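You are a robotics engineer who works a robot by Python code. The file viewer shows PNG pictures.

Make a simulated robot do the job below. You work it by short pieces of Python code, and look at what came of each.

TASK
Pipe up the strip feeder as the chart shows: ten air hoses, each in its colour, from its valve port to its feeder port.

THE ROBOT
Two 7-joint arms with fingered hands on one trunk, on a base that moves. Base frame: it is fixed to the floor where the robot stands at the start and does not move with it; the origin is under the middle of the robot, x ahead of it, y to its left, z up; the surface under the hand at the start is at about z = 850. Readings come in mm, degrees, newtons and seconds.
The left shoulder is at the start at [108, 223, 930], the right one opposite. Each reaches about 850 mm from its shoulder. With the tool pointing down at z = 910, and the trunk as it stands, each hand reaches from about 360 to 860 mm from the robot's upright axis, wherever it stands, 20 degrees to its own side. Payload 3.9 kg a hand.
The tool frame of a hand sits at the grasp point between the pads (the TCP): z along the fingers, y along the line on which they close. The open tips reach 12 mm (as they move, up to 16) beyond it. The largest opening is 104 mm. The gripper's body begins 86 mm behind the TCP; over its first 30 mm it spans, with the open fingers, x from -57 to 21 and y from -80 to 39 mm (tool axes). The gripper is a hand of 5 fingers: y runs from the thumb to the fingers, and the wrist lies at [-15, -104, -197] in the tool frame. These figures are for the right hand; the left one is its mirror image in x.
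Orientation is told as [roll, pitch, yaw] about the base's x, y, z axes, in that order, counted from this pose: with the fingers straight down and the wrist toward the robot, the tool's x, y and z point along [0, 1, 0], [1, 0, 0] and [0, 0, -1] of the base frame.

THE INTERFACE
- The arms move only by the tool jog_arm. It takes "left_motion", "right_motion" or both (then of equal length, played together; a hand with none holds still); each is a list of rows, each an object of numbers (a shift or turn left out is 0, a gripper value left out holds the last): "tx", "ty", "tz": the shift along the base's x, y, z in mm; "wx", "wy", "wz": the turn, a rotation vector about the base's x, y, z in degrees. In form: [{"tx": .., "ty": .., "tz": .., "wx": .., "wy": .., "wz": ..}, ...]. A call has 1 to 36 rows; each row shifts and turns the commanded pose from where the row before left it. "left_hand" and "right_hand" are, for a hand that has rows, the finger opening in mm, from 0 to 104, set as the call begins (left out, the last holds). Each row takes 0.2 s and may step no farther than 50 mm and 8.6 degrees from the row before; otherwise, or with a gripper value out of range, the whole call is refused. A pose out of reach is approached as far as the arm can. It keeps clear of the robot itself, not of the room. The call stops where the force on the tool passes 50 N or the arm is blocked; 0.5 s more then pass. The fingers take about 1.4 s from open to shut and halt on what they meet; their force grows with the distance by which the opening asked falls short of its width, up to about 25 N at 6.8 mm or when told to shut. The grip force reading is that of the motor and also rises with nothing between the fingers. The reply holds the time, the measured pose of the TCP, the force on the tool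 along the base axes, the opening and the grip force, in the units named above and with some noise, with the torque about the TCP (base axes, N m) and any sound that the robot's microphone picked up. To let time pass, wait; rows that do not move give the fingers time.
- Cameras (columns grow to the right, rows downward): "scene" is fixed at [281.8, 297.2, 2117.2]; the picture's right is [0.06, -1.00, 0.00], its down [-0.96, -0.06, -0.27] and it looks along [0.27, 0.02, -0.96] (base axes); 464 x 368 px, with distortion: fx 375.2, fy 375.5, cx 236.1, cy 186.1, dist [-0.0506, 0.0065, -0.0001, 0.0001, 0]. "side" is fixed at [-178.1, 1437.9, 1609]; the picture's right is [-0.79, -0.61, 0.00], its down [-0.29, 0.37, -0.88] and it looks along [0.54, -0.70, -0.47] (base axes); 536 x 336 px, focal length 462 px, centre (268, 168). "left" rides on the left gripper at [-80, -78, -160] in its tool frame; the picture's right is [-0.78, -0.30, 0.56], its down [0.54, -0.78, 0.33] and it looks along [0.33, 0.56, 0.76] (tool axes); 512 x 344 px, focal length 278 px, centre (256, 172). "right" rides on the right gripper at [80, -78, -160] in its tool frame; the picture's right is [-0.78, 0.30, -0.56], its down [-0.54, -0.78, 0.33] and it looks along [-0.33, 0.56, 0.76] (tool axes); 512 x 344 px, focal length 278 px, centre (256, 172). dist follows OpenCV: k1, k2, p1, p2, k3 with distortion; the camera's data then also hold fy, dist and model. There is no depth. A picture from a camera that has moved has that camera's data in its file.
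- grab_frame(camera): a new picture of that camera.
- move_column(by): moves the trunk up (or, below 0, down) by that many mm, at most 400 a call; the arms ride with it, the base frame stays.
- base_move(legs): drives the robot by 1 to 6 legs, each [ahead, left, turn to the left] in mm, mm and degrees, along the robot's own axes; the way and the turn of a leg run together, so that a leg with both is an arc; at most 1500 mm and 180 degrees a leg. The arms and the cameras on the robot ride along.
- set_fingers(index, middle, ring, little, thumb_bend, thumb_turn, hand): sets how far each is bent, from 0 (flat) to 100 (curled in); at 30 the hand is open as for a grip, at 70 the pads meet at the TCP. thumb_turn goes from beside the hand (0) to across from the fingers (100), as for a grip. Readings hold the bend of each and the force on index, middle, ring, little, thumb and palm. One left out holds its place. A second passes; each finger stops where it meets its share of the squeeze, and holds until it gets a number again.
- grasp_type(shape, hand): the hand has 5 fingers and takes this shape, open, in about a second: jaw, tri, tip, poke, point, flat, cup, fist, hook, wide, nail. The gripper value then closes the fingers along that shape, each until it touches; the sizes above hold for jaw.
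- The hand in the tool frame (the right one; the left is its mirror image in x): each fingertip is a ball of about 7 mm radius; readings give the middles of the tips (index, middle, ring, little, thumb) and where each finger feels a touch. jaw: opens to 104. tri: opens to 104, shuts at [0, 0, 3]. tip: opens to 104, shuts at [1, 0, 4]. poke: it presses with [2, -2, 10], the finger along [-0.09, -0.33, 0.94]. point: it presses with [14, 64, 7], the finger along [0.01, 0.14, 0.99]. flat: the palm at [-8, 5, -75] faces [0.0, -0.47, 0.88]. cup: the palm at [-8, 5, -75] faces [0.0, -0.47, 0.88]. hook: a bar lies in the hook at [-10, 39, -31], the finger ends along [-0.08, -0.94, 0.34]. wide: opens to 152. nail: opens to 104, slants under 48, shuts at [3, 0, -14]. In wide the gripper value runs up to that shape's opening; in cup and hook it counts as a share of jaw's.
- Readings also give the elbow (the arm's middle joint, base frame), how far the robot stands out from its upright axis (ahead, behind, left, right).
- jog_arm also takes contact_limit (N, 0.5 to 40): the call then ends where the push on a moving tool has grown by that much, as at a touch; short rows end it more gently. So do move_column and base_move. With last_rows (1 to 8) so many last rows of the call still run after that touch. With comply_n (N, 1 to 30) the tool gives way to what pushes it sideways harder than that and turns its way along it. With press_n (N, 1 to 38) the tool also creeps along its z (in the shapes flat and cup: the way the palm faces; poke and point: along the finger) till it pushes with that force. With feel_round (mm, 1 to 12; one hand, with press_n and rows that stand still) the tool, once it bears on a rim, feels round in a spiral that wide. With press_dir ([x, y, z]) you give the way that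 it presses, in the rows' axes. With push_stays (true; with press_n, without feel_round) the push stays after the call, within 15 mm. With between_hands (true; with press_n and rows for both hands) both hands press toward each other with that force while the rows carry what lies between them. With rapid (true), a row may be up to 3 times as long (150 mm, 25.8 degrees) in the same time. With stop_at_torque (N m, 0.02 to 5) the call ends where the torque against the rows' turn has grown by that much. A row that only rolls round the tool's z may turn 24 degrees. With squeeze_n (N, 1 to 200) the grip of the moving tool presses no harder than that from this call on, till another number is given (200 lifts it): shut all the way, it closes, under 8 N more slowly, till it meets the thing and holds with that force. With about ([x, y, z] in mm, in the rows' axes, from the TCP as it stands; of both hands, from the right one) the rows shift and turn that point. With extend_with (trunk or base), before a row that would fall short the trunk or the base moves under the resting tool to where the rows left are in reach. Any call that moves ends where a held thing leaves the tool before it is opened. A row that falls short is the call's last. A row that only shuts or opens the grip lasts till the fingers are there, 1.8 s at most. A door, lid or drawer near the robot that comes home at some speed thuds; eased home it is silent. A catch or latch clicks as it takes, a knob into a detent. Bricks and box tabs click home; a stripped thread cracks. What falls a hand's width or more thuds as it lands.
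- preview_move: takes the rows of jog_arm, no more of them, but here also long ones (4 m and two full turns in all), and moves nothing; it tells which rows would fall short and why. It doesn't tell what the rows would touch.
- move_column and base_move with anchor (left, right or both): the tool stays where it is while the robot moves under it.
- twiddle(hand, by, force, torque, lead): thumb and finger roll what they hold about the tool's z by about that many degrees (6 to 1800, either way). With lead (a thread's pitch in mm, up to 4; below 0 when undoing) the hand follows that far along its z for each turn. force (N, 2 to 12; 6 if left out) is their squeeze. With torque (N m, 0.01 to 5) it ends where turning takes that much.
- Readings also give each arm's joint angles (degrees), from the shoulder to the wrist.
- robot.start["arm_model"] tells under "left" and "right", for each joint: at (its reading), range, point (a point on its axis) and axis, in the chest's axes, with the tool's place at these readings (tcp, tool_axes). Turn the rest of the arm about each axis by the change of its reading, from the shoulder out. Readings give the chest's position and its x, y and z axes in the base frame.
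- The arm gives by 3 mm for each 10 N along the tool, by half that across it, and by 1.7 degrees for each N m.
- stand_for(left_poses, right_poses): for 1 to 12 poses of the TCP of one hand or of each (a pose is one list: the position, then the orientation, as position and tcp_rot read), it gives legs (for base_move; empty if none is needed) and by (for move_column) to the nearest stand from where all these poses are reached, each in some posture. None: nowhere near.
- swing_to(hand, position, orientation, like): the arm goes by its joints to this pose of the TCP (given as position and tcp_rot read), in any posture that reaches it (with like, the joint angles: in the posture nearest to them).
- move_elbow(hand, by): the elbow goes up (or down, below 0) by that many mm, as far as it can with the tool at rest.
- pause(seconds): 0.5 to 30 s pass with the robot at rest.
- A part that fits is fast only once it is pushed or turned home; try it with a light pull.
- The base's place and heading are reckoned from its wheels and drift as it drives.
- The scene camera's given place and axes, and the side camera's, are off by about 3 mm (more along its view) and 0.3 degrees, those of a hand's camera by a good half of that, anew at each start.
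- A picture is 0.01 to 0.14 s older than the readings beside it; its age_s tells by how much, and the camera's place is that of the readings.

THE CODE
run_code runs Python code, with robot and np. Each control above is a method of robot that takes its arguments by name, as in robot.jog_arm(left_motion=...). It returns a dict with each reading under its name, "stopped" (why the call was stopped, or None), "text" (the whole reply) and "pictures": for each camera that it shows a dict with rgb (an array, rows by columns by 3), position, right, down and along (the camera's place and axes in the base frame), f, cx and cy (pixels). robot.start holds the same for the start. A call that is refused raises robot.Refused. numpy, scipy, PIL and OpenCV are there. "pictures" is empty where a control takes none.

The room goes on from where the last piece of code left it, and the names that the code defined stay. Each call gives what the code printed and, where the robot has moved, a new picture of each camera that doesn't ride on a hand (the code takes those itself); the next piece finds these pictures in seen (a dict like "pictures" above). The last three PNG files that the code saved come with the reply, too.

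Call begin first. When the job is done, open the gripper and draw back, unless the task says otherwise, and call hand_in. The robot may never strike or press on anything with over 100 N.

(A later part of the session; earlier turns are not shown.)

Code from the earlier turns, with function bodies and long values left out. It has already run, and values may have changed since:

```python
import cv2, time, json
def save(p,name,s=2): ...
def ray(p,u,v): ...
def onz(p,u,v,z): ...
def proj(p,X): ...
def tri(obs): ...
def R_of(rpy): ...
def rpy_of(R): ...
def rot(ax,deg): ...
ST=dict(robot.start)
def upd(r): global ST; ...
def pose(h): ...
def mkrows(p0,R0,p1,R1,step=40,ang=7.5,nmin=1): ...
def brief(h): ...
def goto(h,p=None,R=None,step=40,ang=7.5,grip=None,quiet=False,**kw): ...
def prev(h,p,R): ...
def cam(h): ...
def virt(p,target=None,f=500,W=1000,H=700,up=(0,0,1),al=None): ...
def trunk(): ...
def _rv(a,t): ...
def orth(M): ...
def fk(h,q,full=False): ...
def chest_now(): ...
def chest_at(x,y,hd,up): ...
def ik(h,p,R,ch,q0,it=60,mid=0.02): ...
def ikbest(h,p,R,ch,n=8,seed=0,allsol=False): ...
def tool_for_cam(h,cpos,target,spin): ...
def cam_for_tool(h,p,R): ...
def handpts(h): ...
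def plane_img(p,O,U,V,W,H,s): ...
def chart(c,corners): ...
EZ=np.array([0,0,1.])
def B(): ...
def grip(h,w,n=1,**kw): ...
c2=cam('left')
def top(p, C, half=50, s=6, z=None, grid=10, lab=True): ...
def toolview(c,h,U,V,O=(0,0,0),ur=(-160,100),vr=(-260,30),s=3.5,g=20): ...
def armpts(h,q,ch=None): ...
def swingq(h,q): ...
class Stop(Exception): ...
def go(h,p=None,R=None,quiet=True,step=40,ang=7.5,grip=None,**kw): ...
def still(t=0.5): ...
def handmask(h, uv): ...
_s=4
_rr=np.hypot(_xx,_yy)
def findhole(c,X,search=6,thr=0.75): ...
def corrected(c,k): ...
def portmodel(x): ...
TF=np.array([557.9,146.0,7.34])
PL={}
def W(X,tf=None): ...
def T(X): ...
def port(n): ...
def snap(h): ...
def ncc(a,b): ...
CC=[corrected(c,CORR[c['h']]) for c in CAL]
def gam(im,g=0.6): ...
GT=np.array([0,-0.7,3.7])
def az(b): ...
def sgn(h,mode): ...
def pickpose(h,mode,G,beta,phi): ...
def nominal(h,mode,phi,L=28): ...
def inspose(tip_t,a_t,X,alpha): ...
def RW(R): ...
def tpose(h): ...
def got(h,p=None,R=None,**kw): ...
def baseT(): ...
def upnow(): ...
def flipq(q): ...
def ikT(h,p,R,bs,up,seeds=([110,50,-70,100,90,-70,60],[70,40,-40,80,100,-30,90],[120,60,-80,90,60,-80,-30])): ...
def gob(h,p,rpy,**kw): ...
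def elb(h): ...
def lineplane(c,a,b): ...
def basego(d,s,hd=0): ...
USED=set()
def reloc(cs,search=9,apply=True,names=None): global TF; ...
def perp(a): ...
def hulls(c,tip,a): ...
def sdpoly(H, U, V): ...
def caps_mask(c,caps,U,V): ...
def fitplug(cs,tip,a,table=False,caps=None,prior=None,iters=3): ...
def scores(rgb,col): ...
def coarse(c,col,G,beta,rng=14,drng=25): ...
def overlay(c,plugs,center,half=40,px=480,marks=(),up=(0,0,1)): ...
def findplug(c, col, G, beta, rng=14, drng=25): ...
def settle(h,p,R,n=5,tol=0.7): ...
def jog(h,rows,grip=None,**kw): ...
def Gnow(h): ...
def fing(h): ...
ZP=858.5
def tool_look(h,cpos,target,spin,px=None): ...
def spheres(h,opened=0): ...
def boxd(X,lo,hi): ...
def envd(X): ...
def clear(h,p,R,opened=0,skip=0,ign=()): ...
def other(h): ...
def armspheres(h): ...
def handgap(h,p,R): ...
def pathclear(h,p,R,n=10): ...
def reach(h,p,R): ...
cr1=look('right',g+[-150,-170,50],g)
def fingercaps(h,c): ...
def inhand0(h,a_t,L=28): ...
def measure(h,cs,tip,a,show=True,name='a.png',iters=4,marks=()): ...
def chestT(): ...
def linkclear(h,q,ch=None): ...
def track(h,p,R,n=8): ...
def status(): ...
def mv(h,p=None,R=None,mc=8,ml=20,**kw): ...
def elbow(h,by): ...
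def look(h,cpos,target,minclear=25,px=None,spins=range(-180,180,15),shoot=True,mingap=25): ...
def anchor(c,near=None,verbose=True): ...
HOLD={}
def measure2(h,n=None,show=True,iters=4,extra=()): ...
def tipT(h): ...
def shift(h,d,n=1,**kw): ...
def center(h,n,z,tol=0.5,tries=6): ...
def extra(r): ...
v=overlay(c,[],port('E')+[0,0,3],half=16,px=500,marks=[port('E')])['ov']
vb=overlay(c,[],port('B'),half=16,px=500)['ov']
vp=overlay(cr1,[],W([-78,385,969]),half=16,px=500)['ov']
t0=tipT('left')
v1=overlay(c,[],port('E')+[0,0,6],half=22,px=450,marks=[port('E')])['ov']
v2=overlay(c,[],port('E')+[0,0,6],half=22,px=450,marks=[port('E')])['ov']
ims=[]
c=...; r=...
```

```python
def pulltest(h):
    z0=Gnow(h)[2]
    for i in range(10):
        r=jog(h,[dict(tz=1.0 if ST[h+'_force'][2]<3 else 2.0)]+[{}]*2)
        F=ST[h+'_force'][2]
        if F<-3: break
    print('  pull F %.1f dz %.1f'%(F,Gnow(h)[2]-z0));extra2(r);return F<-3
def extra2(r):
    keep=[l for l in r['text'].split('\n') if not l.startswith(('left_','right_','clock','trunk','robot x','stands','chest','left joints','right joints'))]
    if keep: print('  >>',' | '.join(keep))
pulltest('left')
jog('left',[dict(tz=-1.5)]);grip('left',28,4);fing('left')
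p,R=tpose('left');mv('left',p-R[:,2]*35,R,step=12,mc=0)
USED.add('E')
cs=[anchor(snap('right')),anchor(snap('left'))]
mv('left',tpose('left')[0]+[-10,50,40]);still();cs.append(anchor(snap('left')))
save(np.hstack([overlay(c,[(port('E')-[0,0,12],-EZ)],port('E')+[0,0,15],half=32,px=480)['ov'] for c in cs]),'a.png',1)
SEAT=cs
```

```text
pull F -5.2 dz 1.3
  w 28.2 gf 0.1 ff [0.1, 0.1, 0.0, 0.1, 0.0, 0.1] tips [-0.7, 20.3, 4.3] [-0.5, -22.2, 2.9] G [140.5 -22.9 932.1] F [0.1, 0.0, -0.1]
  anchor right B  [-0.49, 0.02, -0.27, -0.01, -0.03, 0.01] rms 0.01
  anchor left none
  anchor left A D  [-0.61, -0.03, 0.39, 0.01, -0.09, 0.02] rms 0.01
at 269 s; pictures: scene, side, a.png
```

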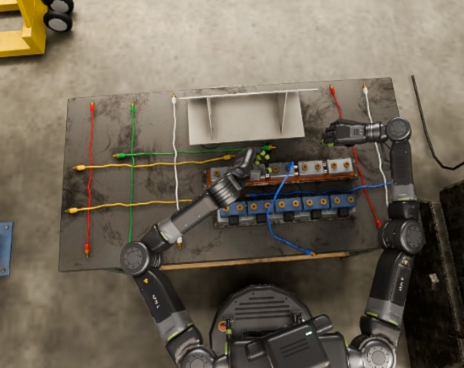

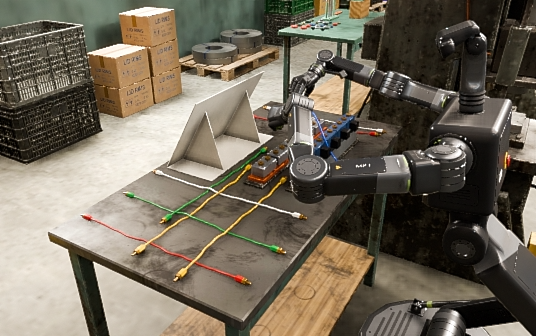

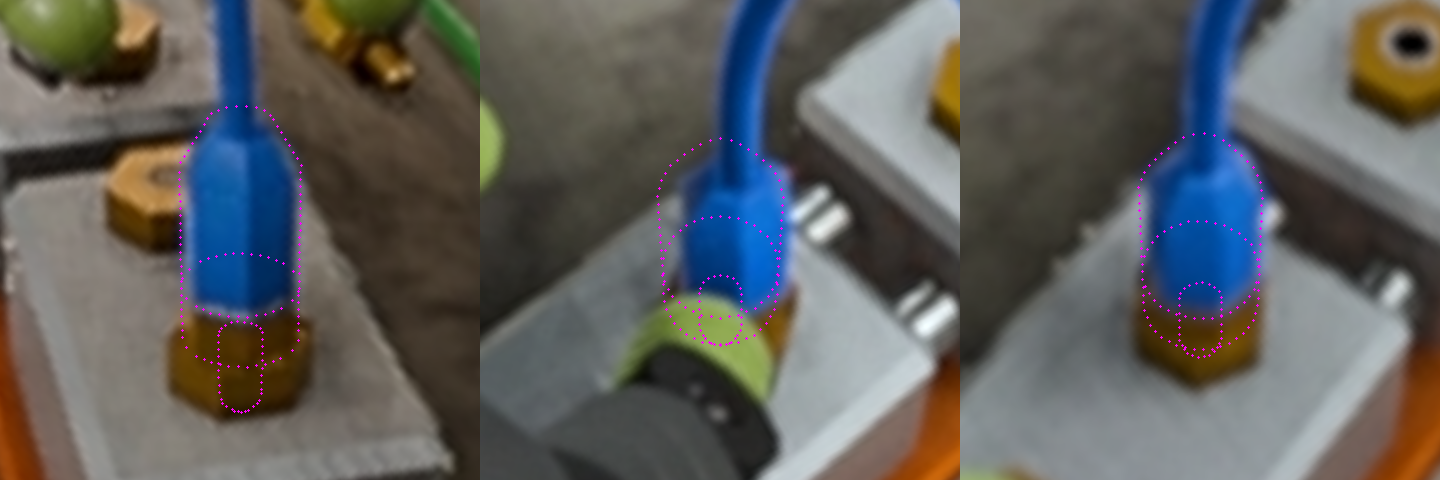

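```python
TPL=cv2.GaussianBlur((_rr>3.3).astype(np.float32),(0,0),_s*0.7); TMASK=(_rr<=7).astype(np.float32)
for c in (SEAT[0],SEAT[2]):
    print([(n,round(f[2],2),np.round(f[0]-port(n),1)[:2].tolist()) for n in PL for f in [findhole(c,port(n),3,0.3)] if f])
ims=[]
for c,C in ((c2,[385,575,859.5]),(CC[0],[453,55,859]),(CC[2],[792,213,859]),(CC[9],[792,213,859])):
    try:
        tip,a=coarse(c,'blue' if C[0]<600 else 'green',C,97 if C[1]>500 else -83);tip,a=fitplug([c],tip,a,table=True)
        u=np.cross(a,EZ);im=plane_img(c,tip+a*5-u*14,-a,u,60,28,16).copy()
        for l in range(0,51,5): cv2.line(im,((l+5)*16,0),((l+5)*16,14),(255,0,255),1);cv2.putText(im,str(l),((l+5)*16-8,28),0,.45,(255,255,0),1)
        d=(tip-20*a-c['position']);d/=np.linalg.norm(d);print('view along',round(d@a,2),'across',round(d@u,2))
        ims.append(cv2.resize(im,None,fx=.8,fy=.8))
    except Exception as e: print(e)
save(np.vstack([np.hstack(ims[:2]),np.hstack(ims[2:4])]),'a.png',1)
```

```text
[('B', 0.95, [0.0, 0.0]), ('C', 0.93, [-0.0, 0.3]), ('D', 0.9, [0.1, 0.4]), ('G', 0.42, [0.2, 1.0])]
[('A', 0.94, [-0.1, -0.1]), ('B', 0.9, [0.0, 0.1]), ('C', 0.9, [-0.0, 0.1]), ('D', 0.93, [-0.0, 0.0]), ('E', 0.47, [2.4, -2.0])]
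view along 0.12 across 0.25
view along 0.24 across 0.13
view along -0.15 across -0.44
view along 0.15 across -0.47
at 269 s; pictures: a.png
```

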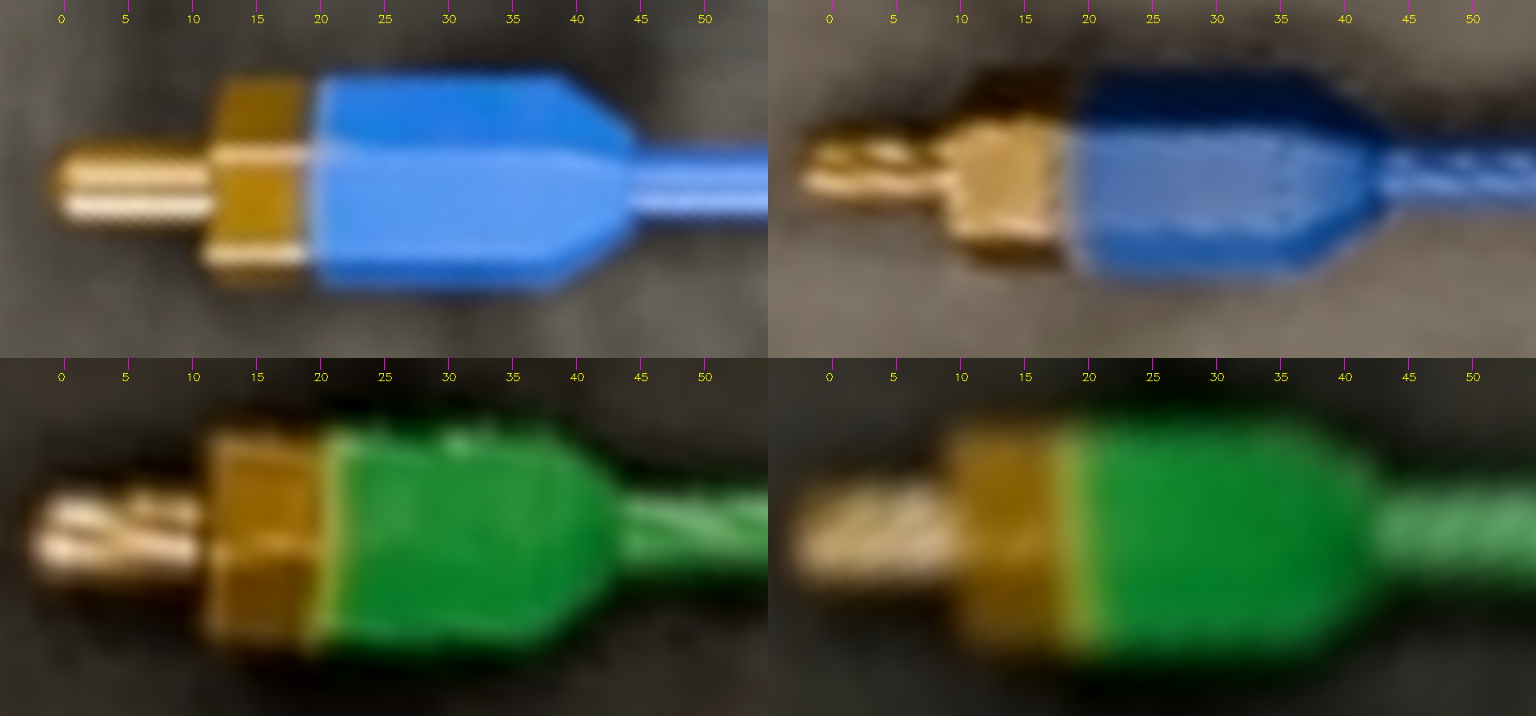

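```python
PARTS=[[(0,2.0),(1,2.9),(13,2.9)],[(13,7.7),(21,7.7)],[(21,7.7),(39,7.7),(44.6,3.5)],[(44.6,2.7),(53,2.7)]]
LG=30.
def findplug(c,col,G,beta,rng=14,drng=25):
    tip,a=coarse(c,col,W([G[0],G[1],ZP]),beta+TF[2],rng,drng)
    tip,a=fitplug([c],tip+a*1,a,table=True)
    Gn=T(tip-LG*a);bn=np.degrees(np.arctan2(a[1],a[0]))-TF[2]
    print(col,'G',Gn,'beta %.1f'%bn);return Gn,bn,overlay(c,[(tip,a)],tip-22*a,px=400)['ov']
def topT(c,d0,d1,s0,s1,z=None,sc=2,grid=50):
    z=ZP if z is None else z;Rz=rot('z',TF[2])
    im=plane_img(c,W([d1,s1,z]),Rz@[0,-1,0],Rz@[-1,0,0],s1-s0,d1-d0,sc).copy()
    for d in np.arange(np.ceil(d0/grid)*grid,d1,grid):
        v=int(round((d1-d)*sc));cv2.putText(im,'%d'%d,(0,v+4),0,0.42,(255,255,0),1)
        for s_ in np.arange(np.ceil(s0/grid)*grid,s1,grid): cv2.circle(im,(int(round((s1-s_)*sc)),v),1,(255,0,255),-1)
    for s_ in np.arange(np.ceil(s0/grid)*grid,s1,grid): cv2.putText(im,'%d'%s_,(int(round((s1-s_)*sc))-14,12),0,0.42,(255,255,0),1)
    return im
mv('right',[100,-200,1100]);mv('right',[-30,-220,1180],R_of([30,-10,20]))
mv('left',[60,100,1130])
basego(-570,70,0)
mv('left',[-100,40,1080],R_of([-20,10,-10]));still();c=snap('left');reloc([c]);status()
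save(np.hstack([cv2.resize(c['rgb'],None,fx=1.5,fy=1.5,interpolation=cv2.INTER_CUBIC),topT(c,-200,58,-200,100)]),'a.png',1)
```

```text
base [-570.4   74.2   -1.4] up 122.0
reloc 1 2 3 4 5 A B C D F shift [-0.94, -0.52, -0.03] max err 0.5 med 0.2
left [-100.8   40.4 1079.9] elbow [-216.3  402.5 1141.2] hand (110.9, 'sol', 0) links (235, 'table', 0) q [109  24 -67  99  85 -89  76]
right [-112.1 -216.9 1177.4] elbow [-413.2 -454.5 1123.4] hand (211.3, 'valve', 0) links (51, 'guard', 0) q [117  70 -67  93 119 -78  20]
at 278 s; pictures: scene, side, a.png
```

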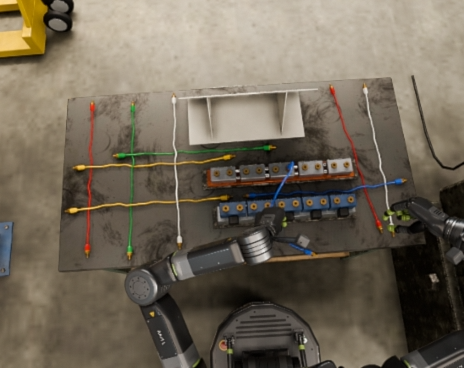

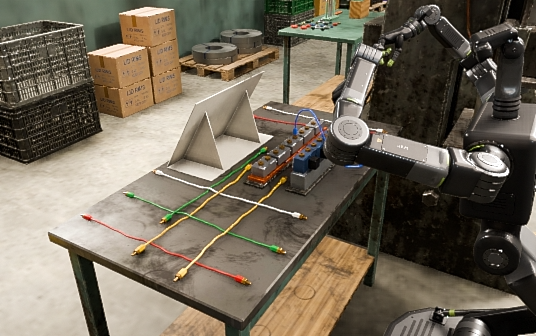

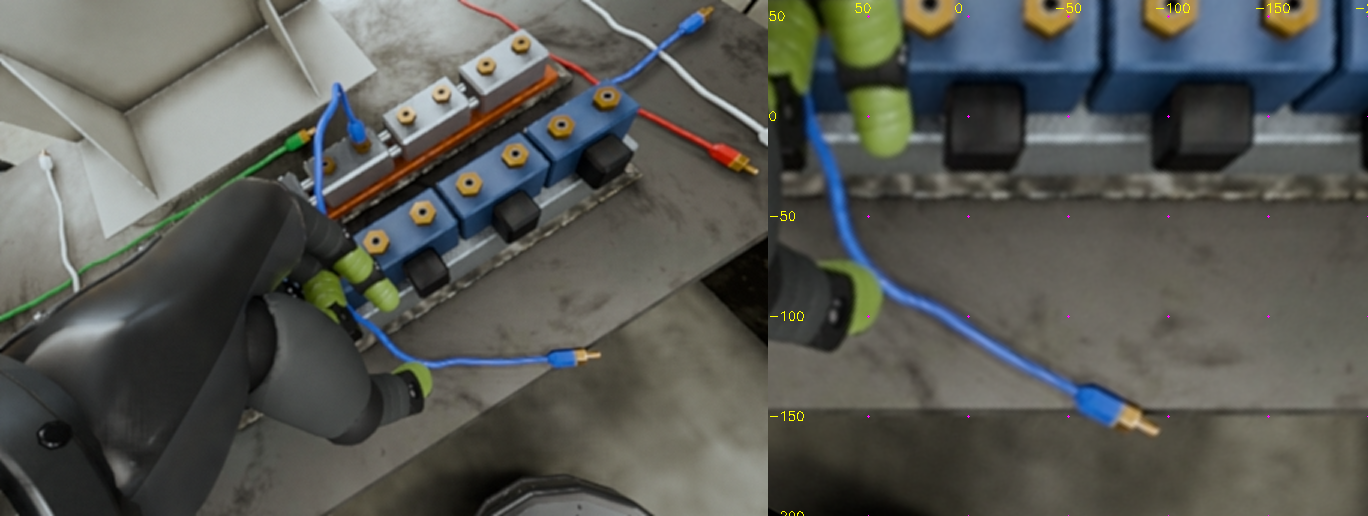

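```python
def basego(d,s,hd=0,ml=25):
    b0=baseT();c0,Rc0=chestT()
    for t in np.linspace(0,1,7)[1:]:
        for stage in (0,1):
            bb=np.array([b0[0]+(d-b0[0])*t,b0[1]+(s-b0[1])*t,b0[2]]) if stage==0 else np.array([d,s,b0[2]+(hd-b0[2])*t])
            Rz=rot('z',bb[2]-b0[2]);f=lambda X:Rz@(X-[b0[0],b0[1],0])+[bb[0],bb[1],0]
            for h in ('left','right'):
                p,R=tpose(h);lk=linkclear(h,ST[h+'_joint angles'],(f(c0),Rz@Rc0));cl=clear(h,f(p),Rz@R)
                if lk[0]<ml or cl[0]<ml: raise Stop('base path %s %s %s %s'%(h,bb,lk,cl))
    assert d<=-455
    x,y,h0=ST['robot x, y, heading'];tw=W([d,s,0]);v=rot('z',-h0)@(tw-[x,y,0]);dh=hd+TF[2]-h0
    legs=[]
    if np.linalg.norm(v)>3: legs.append([float(v[0]),float(v[1]),0])
    if abs(dh)>2.5: legs.append([0,0,float(dh)])
    if legs:
        r=upd(robot.base_move(legs=legs))
        if r['stopped']: print(r['text'][:300]);raise Stop(r['stopped'])
    print('base',baseT(),'up',upnow())
def plug3d(cs,G,be):
    tip,a=fitplug(cs,W(G+LG*az(be)),az(be+TF[2]),iters=3,prior=lambda t,an:np.array([(t[2]-20*an[2]-ZP)/6,an[2]/0.15]))
    Gn=T(tip-LG*a);bn=np.degrees(np.arctan2(a[1],a[0]))-TF[2];print('3d G',Gn,'beta %.1f pitch %.1f'%(bn,np.degrees(np.arcsin(a[2]))))
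    return Gn,bn,[overlay(c,[(tip,a)],tip-22*a,px=400)['ov'] for c in cs]
h='left';G,be,im=findplug(c,'blue',[-146,-68],-114)
p,R=pickpose(h,'a',G,be,38);print(clear(h,p,R,8,skip=1),clear(h,p,R,8,ign=('table',)))
mv(h,p+[0,0,110],R,grip=30);mv(h,p+[0,0,40],R);still();c2_=snap(h)
G,be,ims=plug3d([c,c2_],G,be);save(np.hstack(ims),'a.png',1);status()
```

```text
blue G [-144.3  -66.2  858.5] beta -116.4
(16.1, 'table', 12) (20.5, 'sol', 17)
3d G [-144.2  -65.3  862.6] beta -118.7 pitch 6.4
left [-141.7  -66.2  902.4] elbow [-215.7  395.3  986.7] hand (17.1, 'sol', 17) links (87, 'table', 0) q [ 81  23 -75 111  58 -55  77]
right [-112.1 -216.8 1177.3] elbow [-411.5 -455.1 1124.5] hand (211.2, 'valve', 0) links (51, 'guard', 0) q [117  70 -67  93 119 -78  20]
at 282 s; pictures: scene, side, a.png
```

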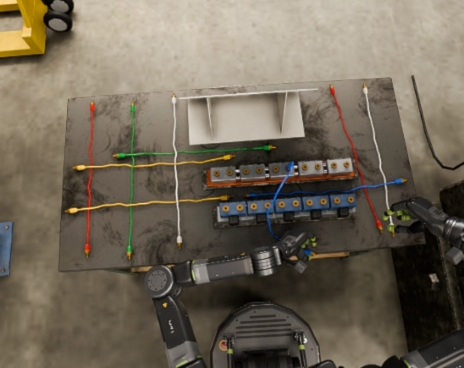

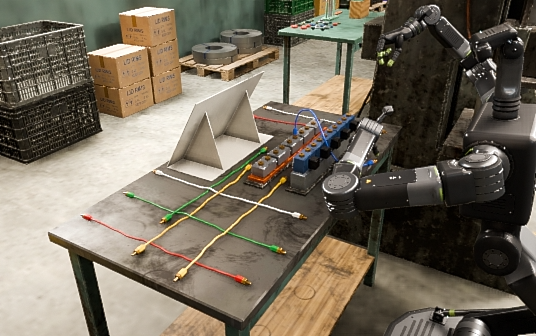

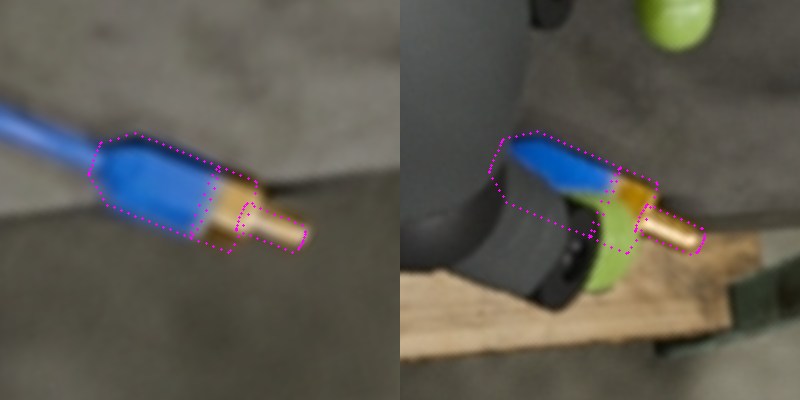

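```python
def close(h,sq=22):
    for i in range(6):
        r=jog(h,[{}]*2,grip=0,squeeze_n=sq)
        if ST[h+'_gripper_force']>5 and i>0: break
    fing(h);f=np.array(ST[h+'_fingertips']);gap=np.linalg.norm(f[0]-f[4])
    return 20<gap<34 and ST[h+'_finger forces'][0]>3
def lower(h,p,R):
    # p: final TCP; approach from above and stop at any touch
    got(h,p+[0,0,12],R,step=15);settle(h,p+[0,0,12],R,n=3,tol=1.0)
    for i in range(3):
        e=p-tpose(h)[0]
        if np.linalg.norm(e)<1.0: break
        r=shift(h,e,max(1,int(abs(e[2])/2)),contact_limit=2)
        if r['stopped']: print('  touch',Gnow(h));shift(h,[0,0,2]);break
    print('  at',tpose(h)[0]-p,'G',Gnow(h),'F',ST[h+'_force'])
G=np.array([-144.3,-66.2,860.]);be=-116.4
p,R=pickpose(h,'a',G,be,38);lower(h,p,R)
ca=snap(h);ok=close(h);print(ok);cb=snap(h)
save(np.hstack([overlay(c_,[],W(G),half=40,px=400)['ov'] for c_ in (ca,cb)]),'a.png',1)
```

```text
at [ 0.8  0.4 -0.1] G [-143.   -65.3  860.4] F [0.0, 0.4, 0.3]
  w 11.5 gf 22.3 ff [16.5, 0.1, 0.0, 0.0, 16.1, 0.0] tips [-3.3, 13.1, 3.1] [-0.1, -8.2, 2.5] G [-141.6  -68.3  863. ] F [-0.2, -0.6, 2.4]
True
at 289 s; pictures: scene, side, a.png
```

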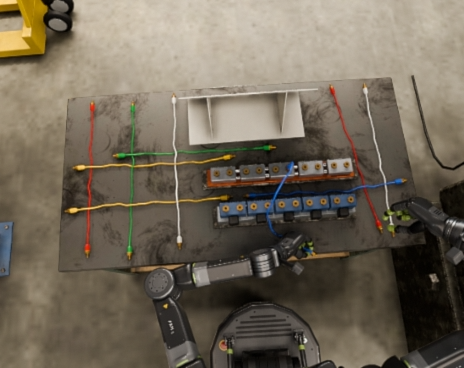

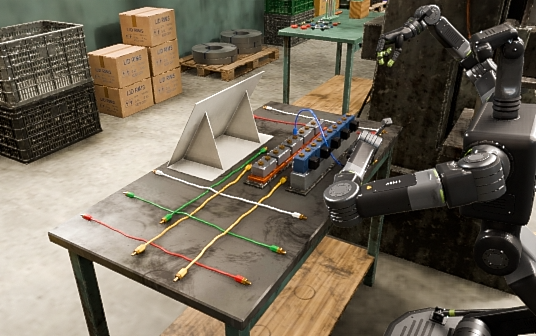

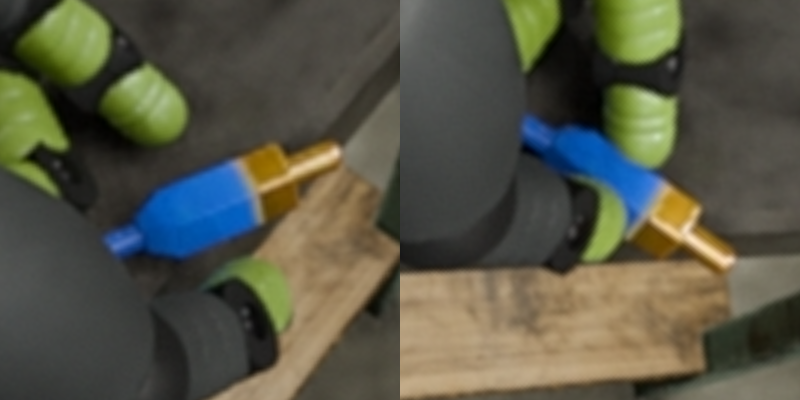

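```python
def sethold(h,mode,phi):
    f=np.radians(phi);a=np.array([sgn(h,mode)*np.cos(f),0,np.sin(f)]);HOLD[h]=(inhand0(h,a,LG),a)
def carry(h,X,alpha,**kw):
    p,R=inspose(*HOLD[h],X,alpha);return mv(h,p,R,**kw)
shift(h,[-3,0,25],5);fing(h);sethold(h,'a',38)
mv(h,tpose(h)[0]+[-20,30,130])
mv('right',[-100,-260,1200]);status()
carry(h,[-60,-20,1130],10,ang=6);fing(h)
carry(h,[60,-40,1250],10);fing(h);status()
```

```text
w 0.0 gf 0.0 ff [0.1, 0.0, 0.0, 0.0, 0.0, 0.0] tips [-1.0, 10.2, 4.4] [-0.6, -3.3, 2.8] G [-143.6  -69.2  885.4] F [0.4, -0.3, -1.1]
left [-164.6  -33.8 1017.3] elbow [-208.7  414.9 1054.1] hand (87.5, 'sol', 14) links (145, 'table', 0) q [ 92  26 -66 117  72 -65  80]
right [-100.2 -259.9 1199.1] elbow [-401.3 -449.6 1134. ] hand (225.8, 'press', 22) links (59, 'guard', 0) q [118  67 -65  81 119 -85  14]
  w 0.0 gf 22.3 ff [0.0, 0.0, 0.0, 0.0, 0.0, 0.0] tips [-4.7, -11.5, -1.2] [6.9, 6.1, -1.8] G [ -63.1  -16.7 1166.2] F [-0.2, 0.2, -0.7]
left t 299.4 p [615.9, 114.5, 1281.6] rpy [51.7, -0.1, -72.8] F [-0.2, -0.5, 0.4] w 0.0 gf 22.1 q [128.6, -1.5, -70.4, 50.5, 77.9, -67.9, -38.2] stop None
   err 4.1 mm 0.3 deg
  w 0.0 gf 22.1 ff [0.0, 0.0, 0.1, 0.1, 0.0, 0.0] tips [-3.1, -5.8, 1.0] [8.3, 1.1, 1.1] G [  55.2  -34.2 1283. ] F [-0.2, -0.5, 0.4]
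left [  53.2  -37.  1281.6] elbow [-240.1  259.1 1246. ] hand (293.1, 'chart', 0) links (283, 'sol', 0) q [129  -2 -70  50  78 -68 -38]
right [-101.4 -259.9 1199.9] elbow [-402.3 -448.  1136. ] hand (226.1, 'press', 22) links (57, 'guard', 0) q [120  67 -67  82 120 -84  14]
at 299 s; pictures: scene, side
```

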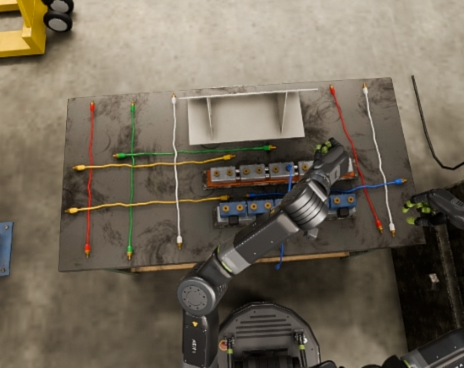

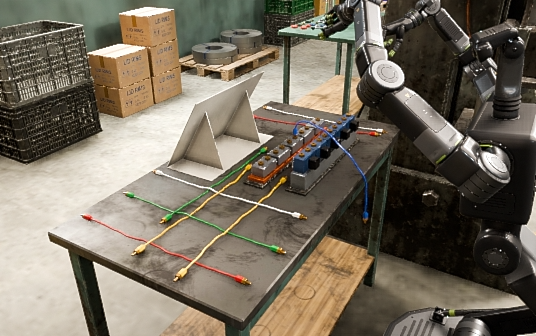

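```python
grip('left',34,2)
X,res=tri([(seen['scene'],278,266),(seen['side'],365,217)]);print(T(X),res)
Xh=T(X)
tip_t,a_t=nominal('left','a',38,LG)
for bs in ([-700,70,0],[-760,100,0],[-680,200,0]):
  for up in (0,120):
    for al in (-20,10):
        p,R=inspose(tip_t,a_t,Xh-[0,0,20],al);print(bs,up,al,ikT('left',p,R,bs,up),clear('left',p,R,8))
```

```text
[-169.6   23.5  686.2] [0.8, 0.8]
[-700, 70, 0] 0 -20 (25, array([ 87,  35, -83, 119,  44, -37, -34]), array([-337,  468,  821])) (51.2, 'table', 15)
[-700, 70, 0] 0 10 (21, array([ 86,  22, -87, 123,  12, -72,   6]), array([-310,  400,  803])) (44.6, 'table', 14)
[-700, 70, 0] 120 -20 (48, array([ 72,  28, -99,  93,  34, -12, -32]), array([-385,  433,  939])) (51.2, 'table', 15)
[-700, 70, 0] 120 10 (44, array([ 61,  21, -90,  98,  -4, -49,   8]), array([-401,  391,  882])) (44.6, 'table', 14)
[-760, 100, 0] 0 -20 (40, array([ 90,  28, -83, 104,  54, -33, -44]), array([-371,  459,  830])) (51.2, 'table', 15)
[-760, 100, 0] 0 10 (36, array([ 92,  17, -89, 108,  17, -62,   6]), array([-350,  402,  831])) (44.6, 'table', 14)
[-760, 100, 0] 120 -20 (36, array([  83,   17, -111,   76,   46,   -1,  -30]), array([-406,  402,  979])) (51.2, 'table', 15)
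[-760, 100, 0] 120 10 (36, array([ 65,  13, -89,  83,   2, -41,   5]), array([-440,  377,  894])) (44.6, 'table', 14)
[-680, 200, 0] 0 -20 (35, array([ 88,  12, -86, 108,  31, -45, -20]), array([-272,  474,  810])) (51.2, 'table', 15)
[-680, 200, 0] 0 10 (21, array([ 90,  -2, -91, 105,  11, -77,  12]), array([-268,  395,  813])) (44.6, 'table', 14)
[-680, 200, 0] 120 -20 (32, array([ 70,   9, -98,  83,  21, -21, -17]), array([-344,  455,  916])) (51.2, 'table', 15)
[-680, 200, 0] 120 10 (22, array([ 61,  -1, -92,  82,  -5, -55,  10]), array([-372,  398,  872])) (44.6, 'table', 14)
at 303 s; pictures: scene, side
```

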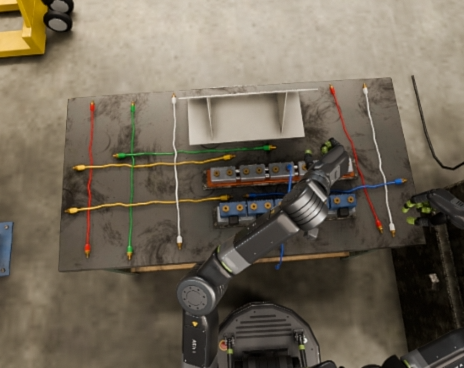

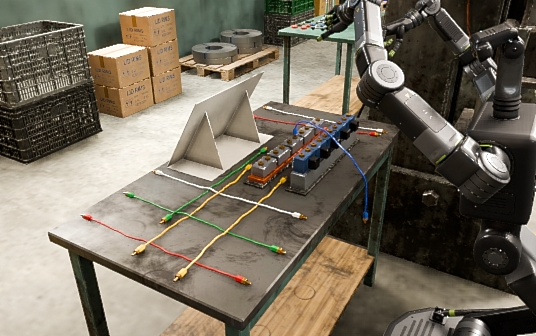

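```python
h='left'
HOLD[h]=nominal(h,'a',38,LG)
carry(h,[-100,60,1080],-5)
basego(-740,120,0)
carry(h,[-270,40,900],-5);carry(h,[-250,90,700],-25);still(2);ca=snap(h)
carry(h,[-230,70,670],5);still(1);cb=snap(h);status()
save(np.hstack([overlay(c_,[],W(Xh),half=60,px=500)['ov'] for c_ in (ca,cb)]),'a.png',1)
```

```text
base [-739.1  118.2   -1.2] up 117.0
left [-233.4   68.9  700.3] elbow [-473.2  455.6  848.8] hand (99.1, 'table', 14) links (205, 'table', 7) q [ 51  25 -79 105  -2 -46  -6]
right [-269.6 -217.2 1201.5] elbow [-572.8 -406.4 1133.4] hand (166.9, 'guard', 22) links (104, 'guard', 0) q [120  67 -67  81 120 -85  14]
at 315 s; pictures: scene, side, a.png
```

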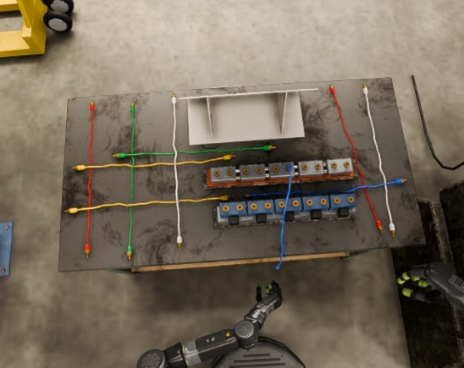

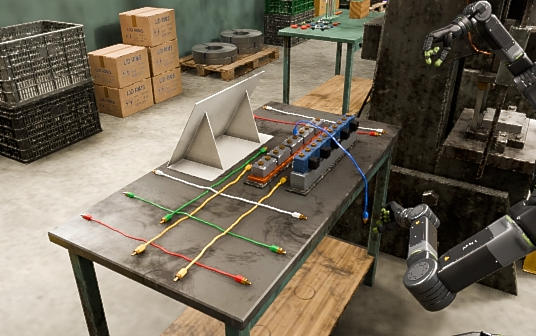

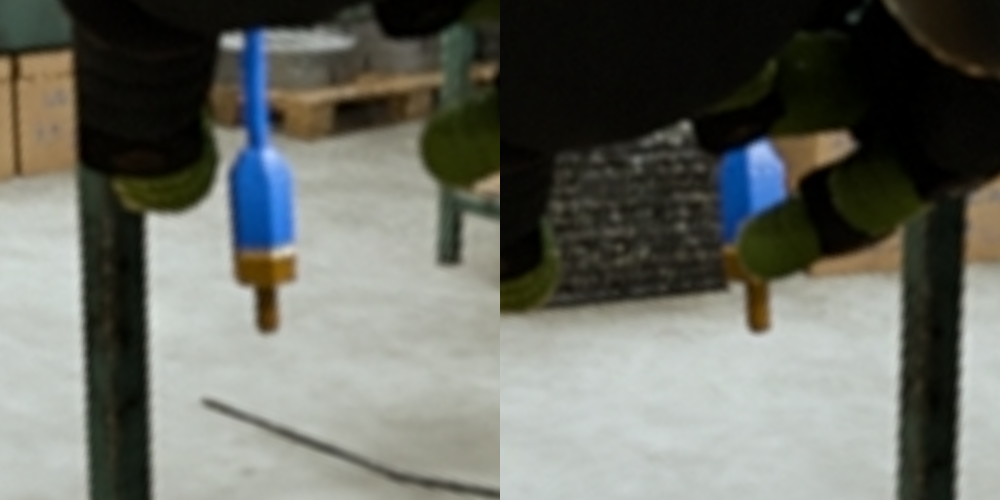

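```python
carry(h,[-225,0,700],30);still(1);cc_=snap(h)
tip,a=W(Xh-[0,0,20]),-EZ
tip,a=fitplug([ca,cc_],tip,a,iters=5);print(T(tip),np.round(rot('z',-TF[2])@a,3).tolist())
save(np.hstack([overlay(c_,[(tip,a)],tip-22*a,half=40,px=420)['ov'] for c_ in (ca,cb,cc_)]),'a.png',1)
```

```text
left t 316.0 p [334.0, 117.4, 733.2] rpy [52.1, 0.1, -52.6] F [-0.7, -0.1, -0.6] w 33.0 gf 0.1 q [48.8, 0.0, -74.9, 91.7, -16.0, -76.5, 3.9] stop None
   err 4.2 mm 0.2 deg
[-175.6   23.5  668.7] [-0.057, -0.016, -0.998]
at 317 s; pictures: scene, side, a.png
```

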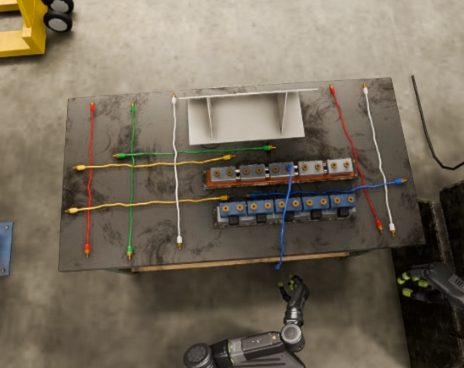

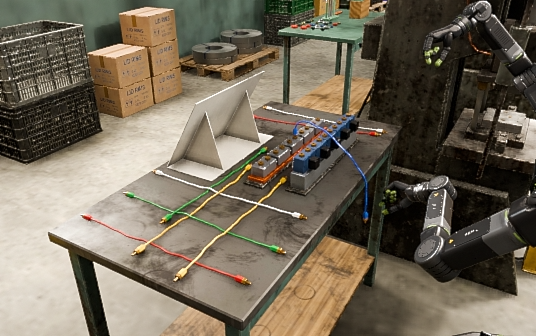

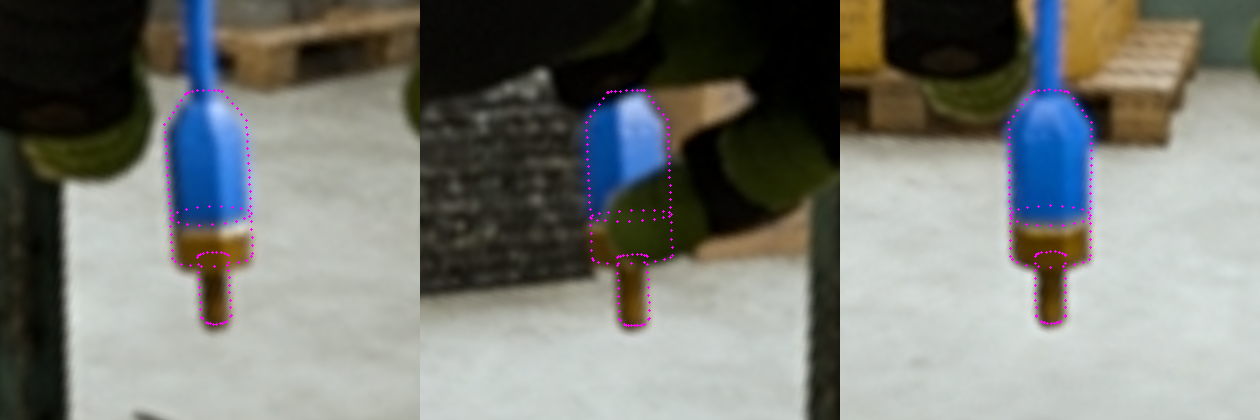

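```python
dv=T(tip)-T(cc_['position']);vaz=np.degrees(np.arctan2(dv[1],dv[0]));print('view az',vaz)
al=vaz+8-30;Gh=T(tip-LG*a)
def held(h):
    f=np.array(ST[h+'_fingertips']);gap=np.linalg.norm(f[0]-f[4]);ff=ST[h+'_finger forces']
    return 19<gap<34 and ff[0]>1.5 and ff[4]>1.5 and f[0][1]>f[4][1]
def chk(h):
    if not held(h): fing(h);raise Stop('plug lost')
f_=np.radians(38);a_t=np.array([-np.cos(f_),0,np.sin(f_)])
p,R=inspose(GT,a_t,Gh+az(al)*0.8,al)
mv(h,p-az(al)*45,R);mv(h,p,R,step=10);settle(h,p,R);still();ca=snap(h)
print(close(h));cb=snap(h)
save(np.hstack([overlay(c_,[],W(Gh),half=40,px=400)['ov'] for c_ in (ca,cb)]),'a.png',1)
```

```text
view az 10.433675378771975
  w 7.1 gf 21.9 ff [21.7, 0.0, 0.0, 0.0, 21.7, 0.0] tips [-1.3, 8.4, 4.5] [0.6, -13.2, 1.8] G [-172.8   26.4  696.8] F [-0.9, -0.6, 1.0]
True
at 326 s; pictures: scene, side, a.png
```

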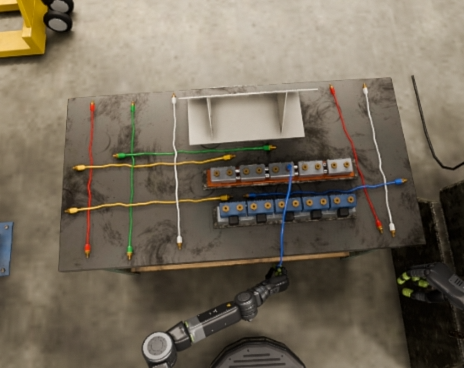

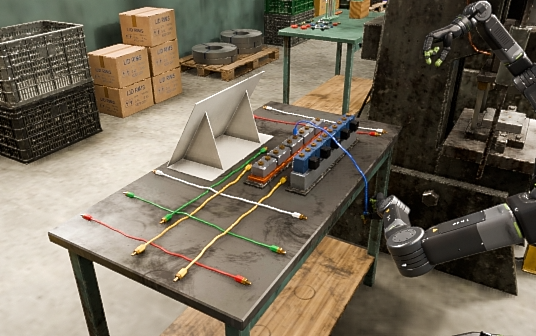

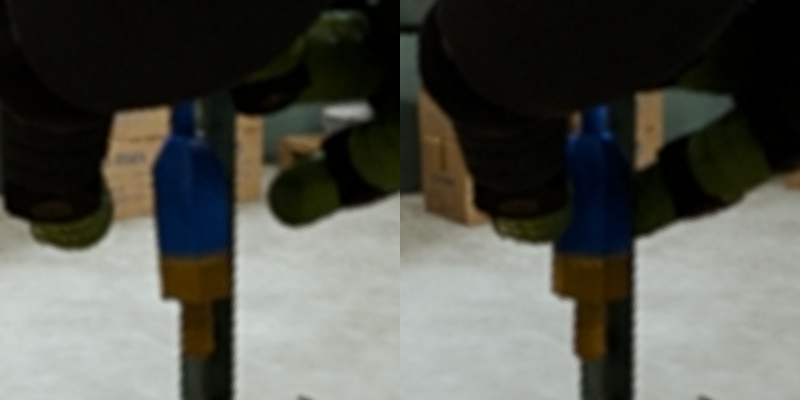

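```python
sethold(h,'a',38)
for X in ([-205,25,760],[-225,20,880],[-210,10,1000],[-180,0,1130]):
    carry(h,X,-5,step=25);chk(h)
fing(h)
basego(-560,80,0);chk(h)
carry(h,[60,-60,1260],5,step=25);chk(h)
carry(h,[60,-140,1130],10,step=25);chk(h)
carry(h,PL['2']+[0,0,70],10,step=25);chk(h);fing(h);status()
```

```text
w 6.9 gf 21.8 ff [20.9, 0.0, 0.0, 0.1, 20.8, 0.0] tips [-1.3, 8.4, 4.5] [-0.7, -13.4, 1.9] G [-181.7   -1.9 1158.1] F [0.3, 0.3, -0.1]
base [-561.8   77.7   -1.5] up 118.0
  w 6.9 gf 22.2 ff [20.6, 0.0, 0.0, 0.1, 20.6, 0.1] tips [-1.3, 8.4, 4.5] [-0.7, -13.4, 1.9] G [  -1.5 -152.9 1068.8] F [-0.4, -0.9, -0.7]
left [  -3.  -155.7 1071.6] elbow [-210.5  225.  1202.9] hand (90.2, 'valve', 0) links (222, 'sol', 0) q [122  -8 -93  76  60 -57   5]
right [ -90.1 -258.5 1200.4] elbow [-392.4 -449.1 1135.4] hand (227.6, 'press', 22) links (62, 'guard', 0) q [120  67 -66  81 119 -85  14]
at 340 s; pictures: scene, side
```

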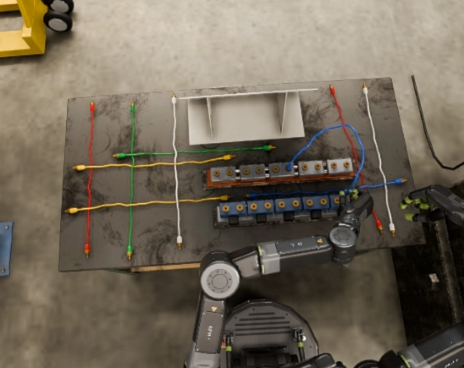

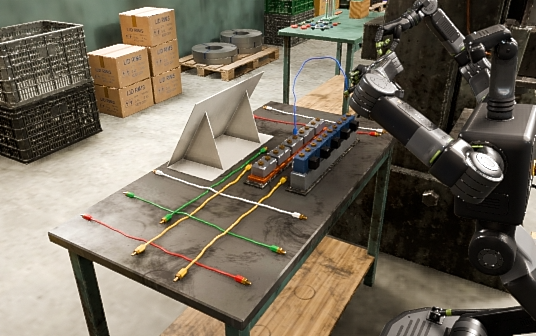

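```python
carry(h,[-20,-80,1130],5,step=25);chk(h)
carry(h,[-60,-40,1130],0,step=25);chk(h)
basego(-730,120,0);chk(h)
for X in ([-235,0,1000],[-235,0,880],[-205,0,770],[-180,0,700]):
    carry(h,X,-5,step=20,contact_limit=3);chk(h);print(tipT(h),ST[h+'_force'],ST['stopped'])
```

```text
base [-727.2  121.3   -1.5] up 116.0
[-235.9   -1.5 1000.4] [-0.4, 0.7, -0.1] None
[-235.8   -0.1  880.7] [0.1, 0.4, -0.5] None
[-201.3   -0.1  770.3] [0.5, 0.7, 0.0] None
[-181.5    1.7  697.3] [0.2, -0.9, -0.3] None
at 365 s; pictures: scene, side
```

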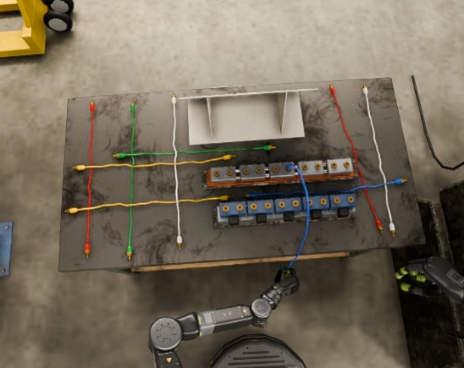

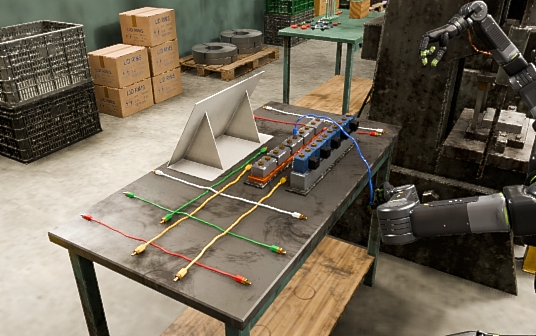

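```python
for X in ([-215,10,780],[-245,50,900],[-260,90,1030],[-250,90,900],[-215,70,780],[-182,50,700]):
    carry(h,X,-5,step=25);chk(h)
print(tipT(h),ST[h+'_force'])
```

```text
[-181.6   50.9  702.1] [0.1, 0.5, -0.3]
at 374 s; pictures: scene, side
```

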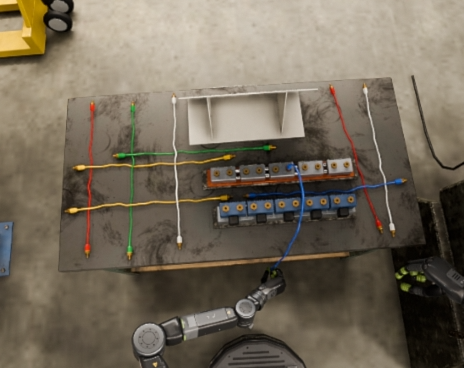

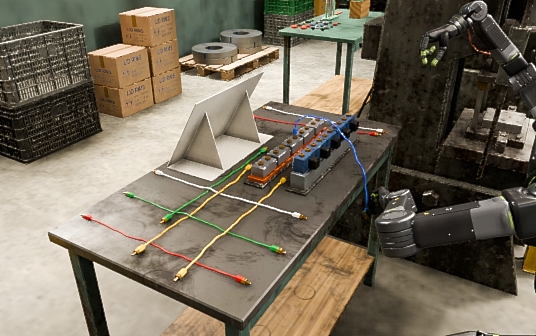

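```python
carry(h,[-176,40,680],-5,step=15,contact_limit=2);print(tipT(h),ST[h+'_force'],ST['stopped'])
r=grip(h,34,4);extra2(r)
p,R=tpose(h);mv(h,p+[-70,10,0]);mv(h,[-290,150,900]);mv(h,[-260,300,1100],R_of([-20,0,-10]));status()
```

```text
[-174.8   39.9  682.7] [0.0, -0.2, -0.1] None
left [-259.2  298.5 1096.6] elbow [-508.1  617.6 1140.1] hand (246.3, 'sol', 0) links (395, 'table', 0) q [120  62 -76 112  98 -77  53]
right [-258.8 -215.  1200.1] elbow [-557.2 -401.2 1130.8] hand (172.9, 'guard', 22) links (105, 'guard', 0) q [120  67 -66  81 119 -85  14]
at 384 s; pictures: scene, side
```

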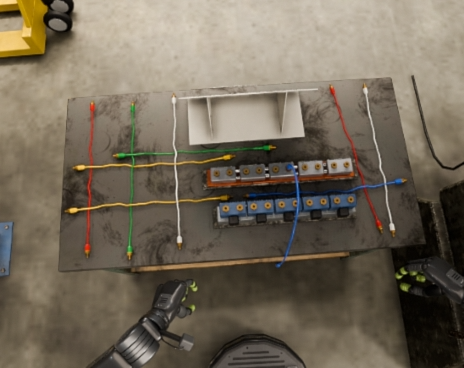

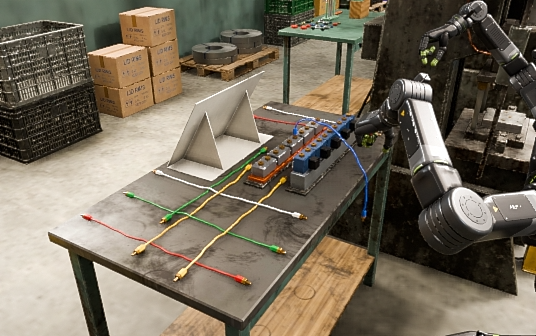

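```python
mv('left',[-300,350,1150])
mv('right',[-200,-200,1200])
basego(-520,70,0)
h='right';mv(h,[60,-380,1080],R_of([0,10,5]),grip=28);still();c=snap(h);reloc([c])
mv(h,[90,-460,960],R_of([0,0,0]));still();c=snap(h);status()
G,be,im=findplug(c,'blue',T([695,-254,ZP]),-90,rng=20)
save(np.hstack([cv2.resize(c['rgb'],(595,400),interpolation=cv2.INTER_CUBIC),im]),'a.png',1)
```

```text
base [-524.2   71.2   -1.4] up 118.0
reloc A B C shift [2.32, 3.73, 0.05] max err 0.3 med 0.2
right t 393.0 p [707.5, -291.9, 962.2] rpy [-0.1, 0.1, 7.3] F [-0.3, 0.0, 0.2] w 25.2 gf 0.0 q [105.8, 59.9, -83.6, 58.6, 88.4, -66.0, -3.3] stop None
   err 5.3 mm 0.2 deg
left [-100.6  296.4 1150.5] elbow [-338.4  580.1 1142. ] hand (188.6, 'valve', 0) links (281, 'table', 0) q [126  67 -70 109 106 -88  48]
right [  88.9 -458.1  960.3] elbow [-307.6 -433.7 1094.4] hand (97.2, 'table', 0) links (114, 'guard', 0) q [106  60 -84  58  88 -66  -3]
blue G [  74.6 -416.2  858.5] beta -84.3
at 393 s; pictures: scene, side, a.png
```

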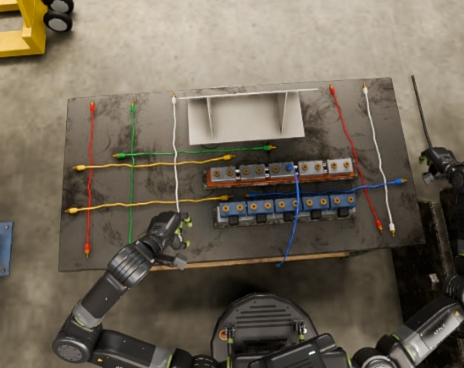

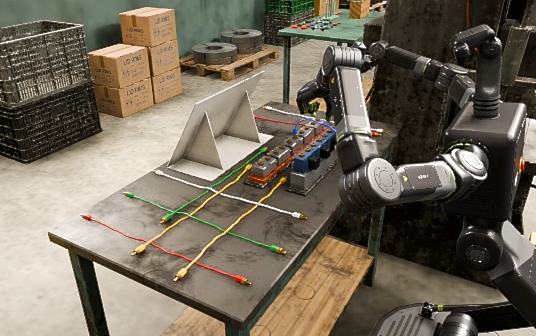

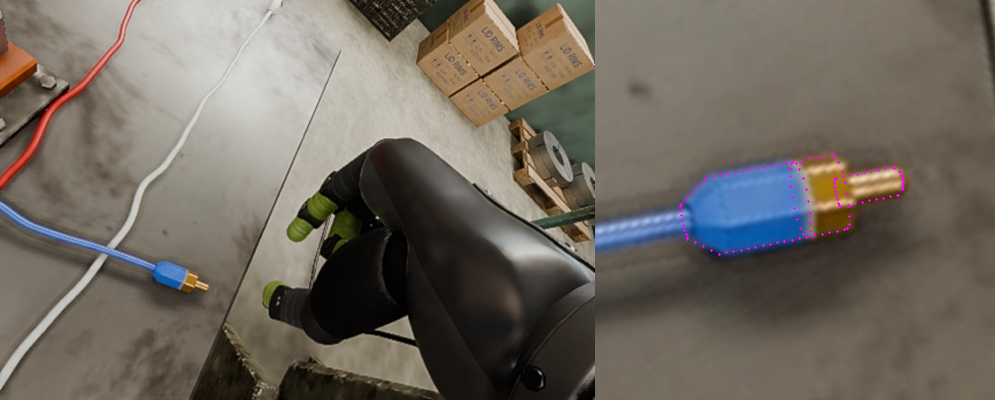

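```python
def pick(h,mode,G,be,phi,mc=3):
    G=np.array([G[0],G[1],858.5]);p,R=pickpose(h,mode,G,be,phi)
    print('  clear',clear(h,p,R,8,skip=1))
    if tpose(h)[0][2]>p[2]+70: mv(h,p+[0,0,60],R,grip=30,mc=mc)
    mv(h,p+[0,0,22],R,grip=30,step=20,mc=mc);settle(h,p+[0,0,22],R,n=2,tol=1.5)
    got(h,p+[0,0,5],R,step=8);settle(h,p+[0,0,5],R,n=4,tol=1.2)
    grip(h,19,2)
    r=shift(h,[0,0,-12],12,contact_limit=1.8);print('  touch' if r['stopped'] else '  NO touch',Gnow(h)-G,ST[h+'_force'])
    close(h,14)
    shift(h,[0,0,10],5);jog(h,[{}]*3,grip=0,squeeze_n=22);shift(h,[0,0,12],4);fing(h)
    ok=held(h)
    if ok: sethold(h,mode,phi)
    else: grip(h,30,2)
    return ok
ok=pick(h,'b',G,be,10);print(ok)
c=snap(h);save(overlay(c,[],W(Gnow(h)),half=60,px=400)['ov'],'a.png',1)
```

```text
clear (36.6, 'table', 2)
  touch [ 0.7 -0.   2.1] [0.0, 0.4, 1.4]
  w 10.5 gf 5.1 ff [4.6, 0.0, 0.0, 0.0, 4.2, 0.0] tips [1.0, 11.7, 4.4] [0.2, -14.6, 3.1] G [  74.3 -415.4  858.8] F [1.0, -0.3, 1.8]
  w 0.0 gf 5.2 ff [0.2, 0.0, 0.0, 0.0, 0.2, 0.1] tips [1.3, 7.5, 4.3] [0.2, -8.7, 2.8] G [  75.7 -415.3  869.8] F [1.0, 1.1, 0.1]
False
at 407 s; pictures: scene, side, a.png
```

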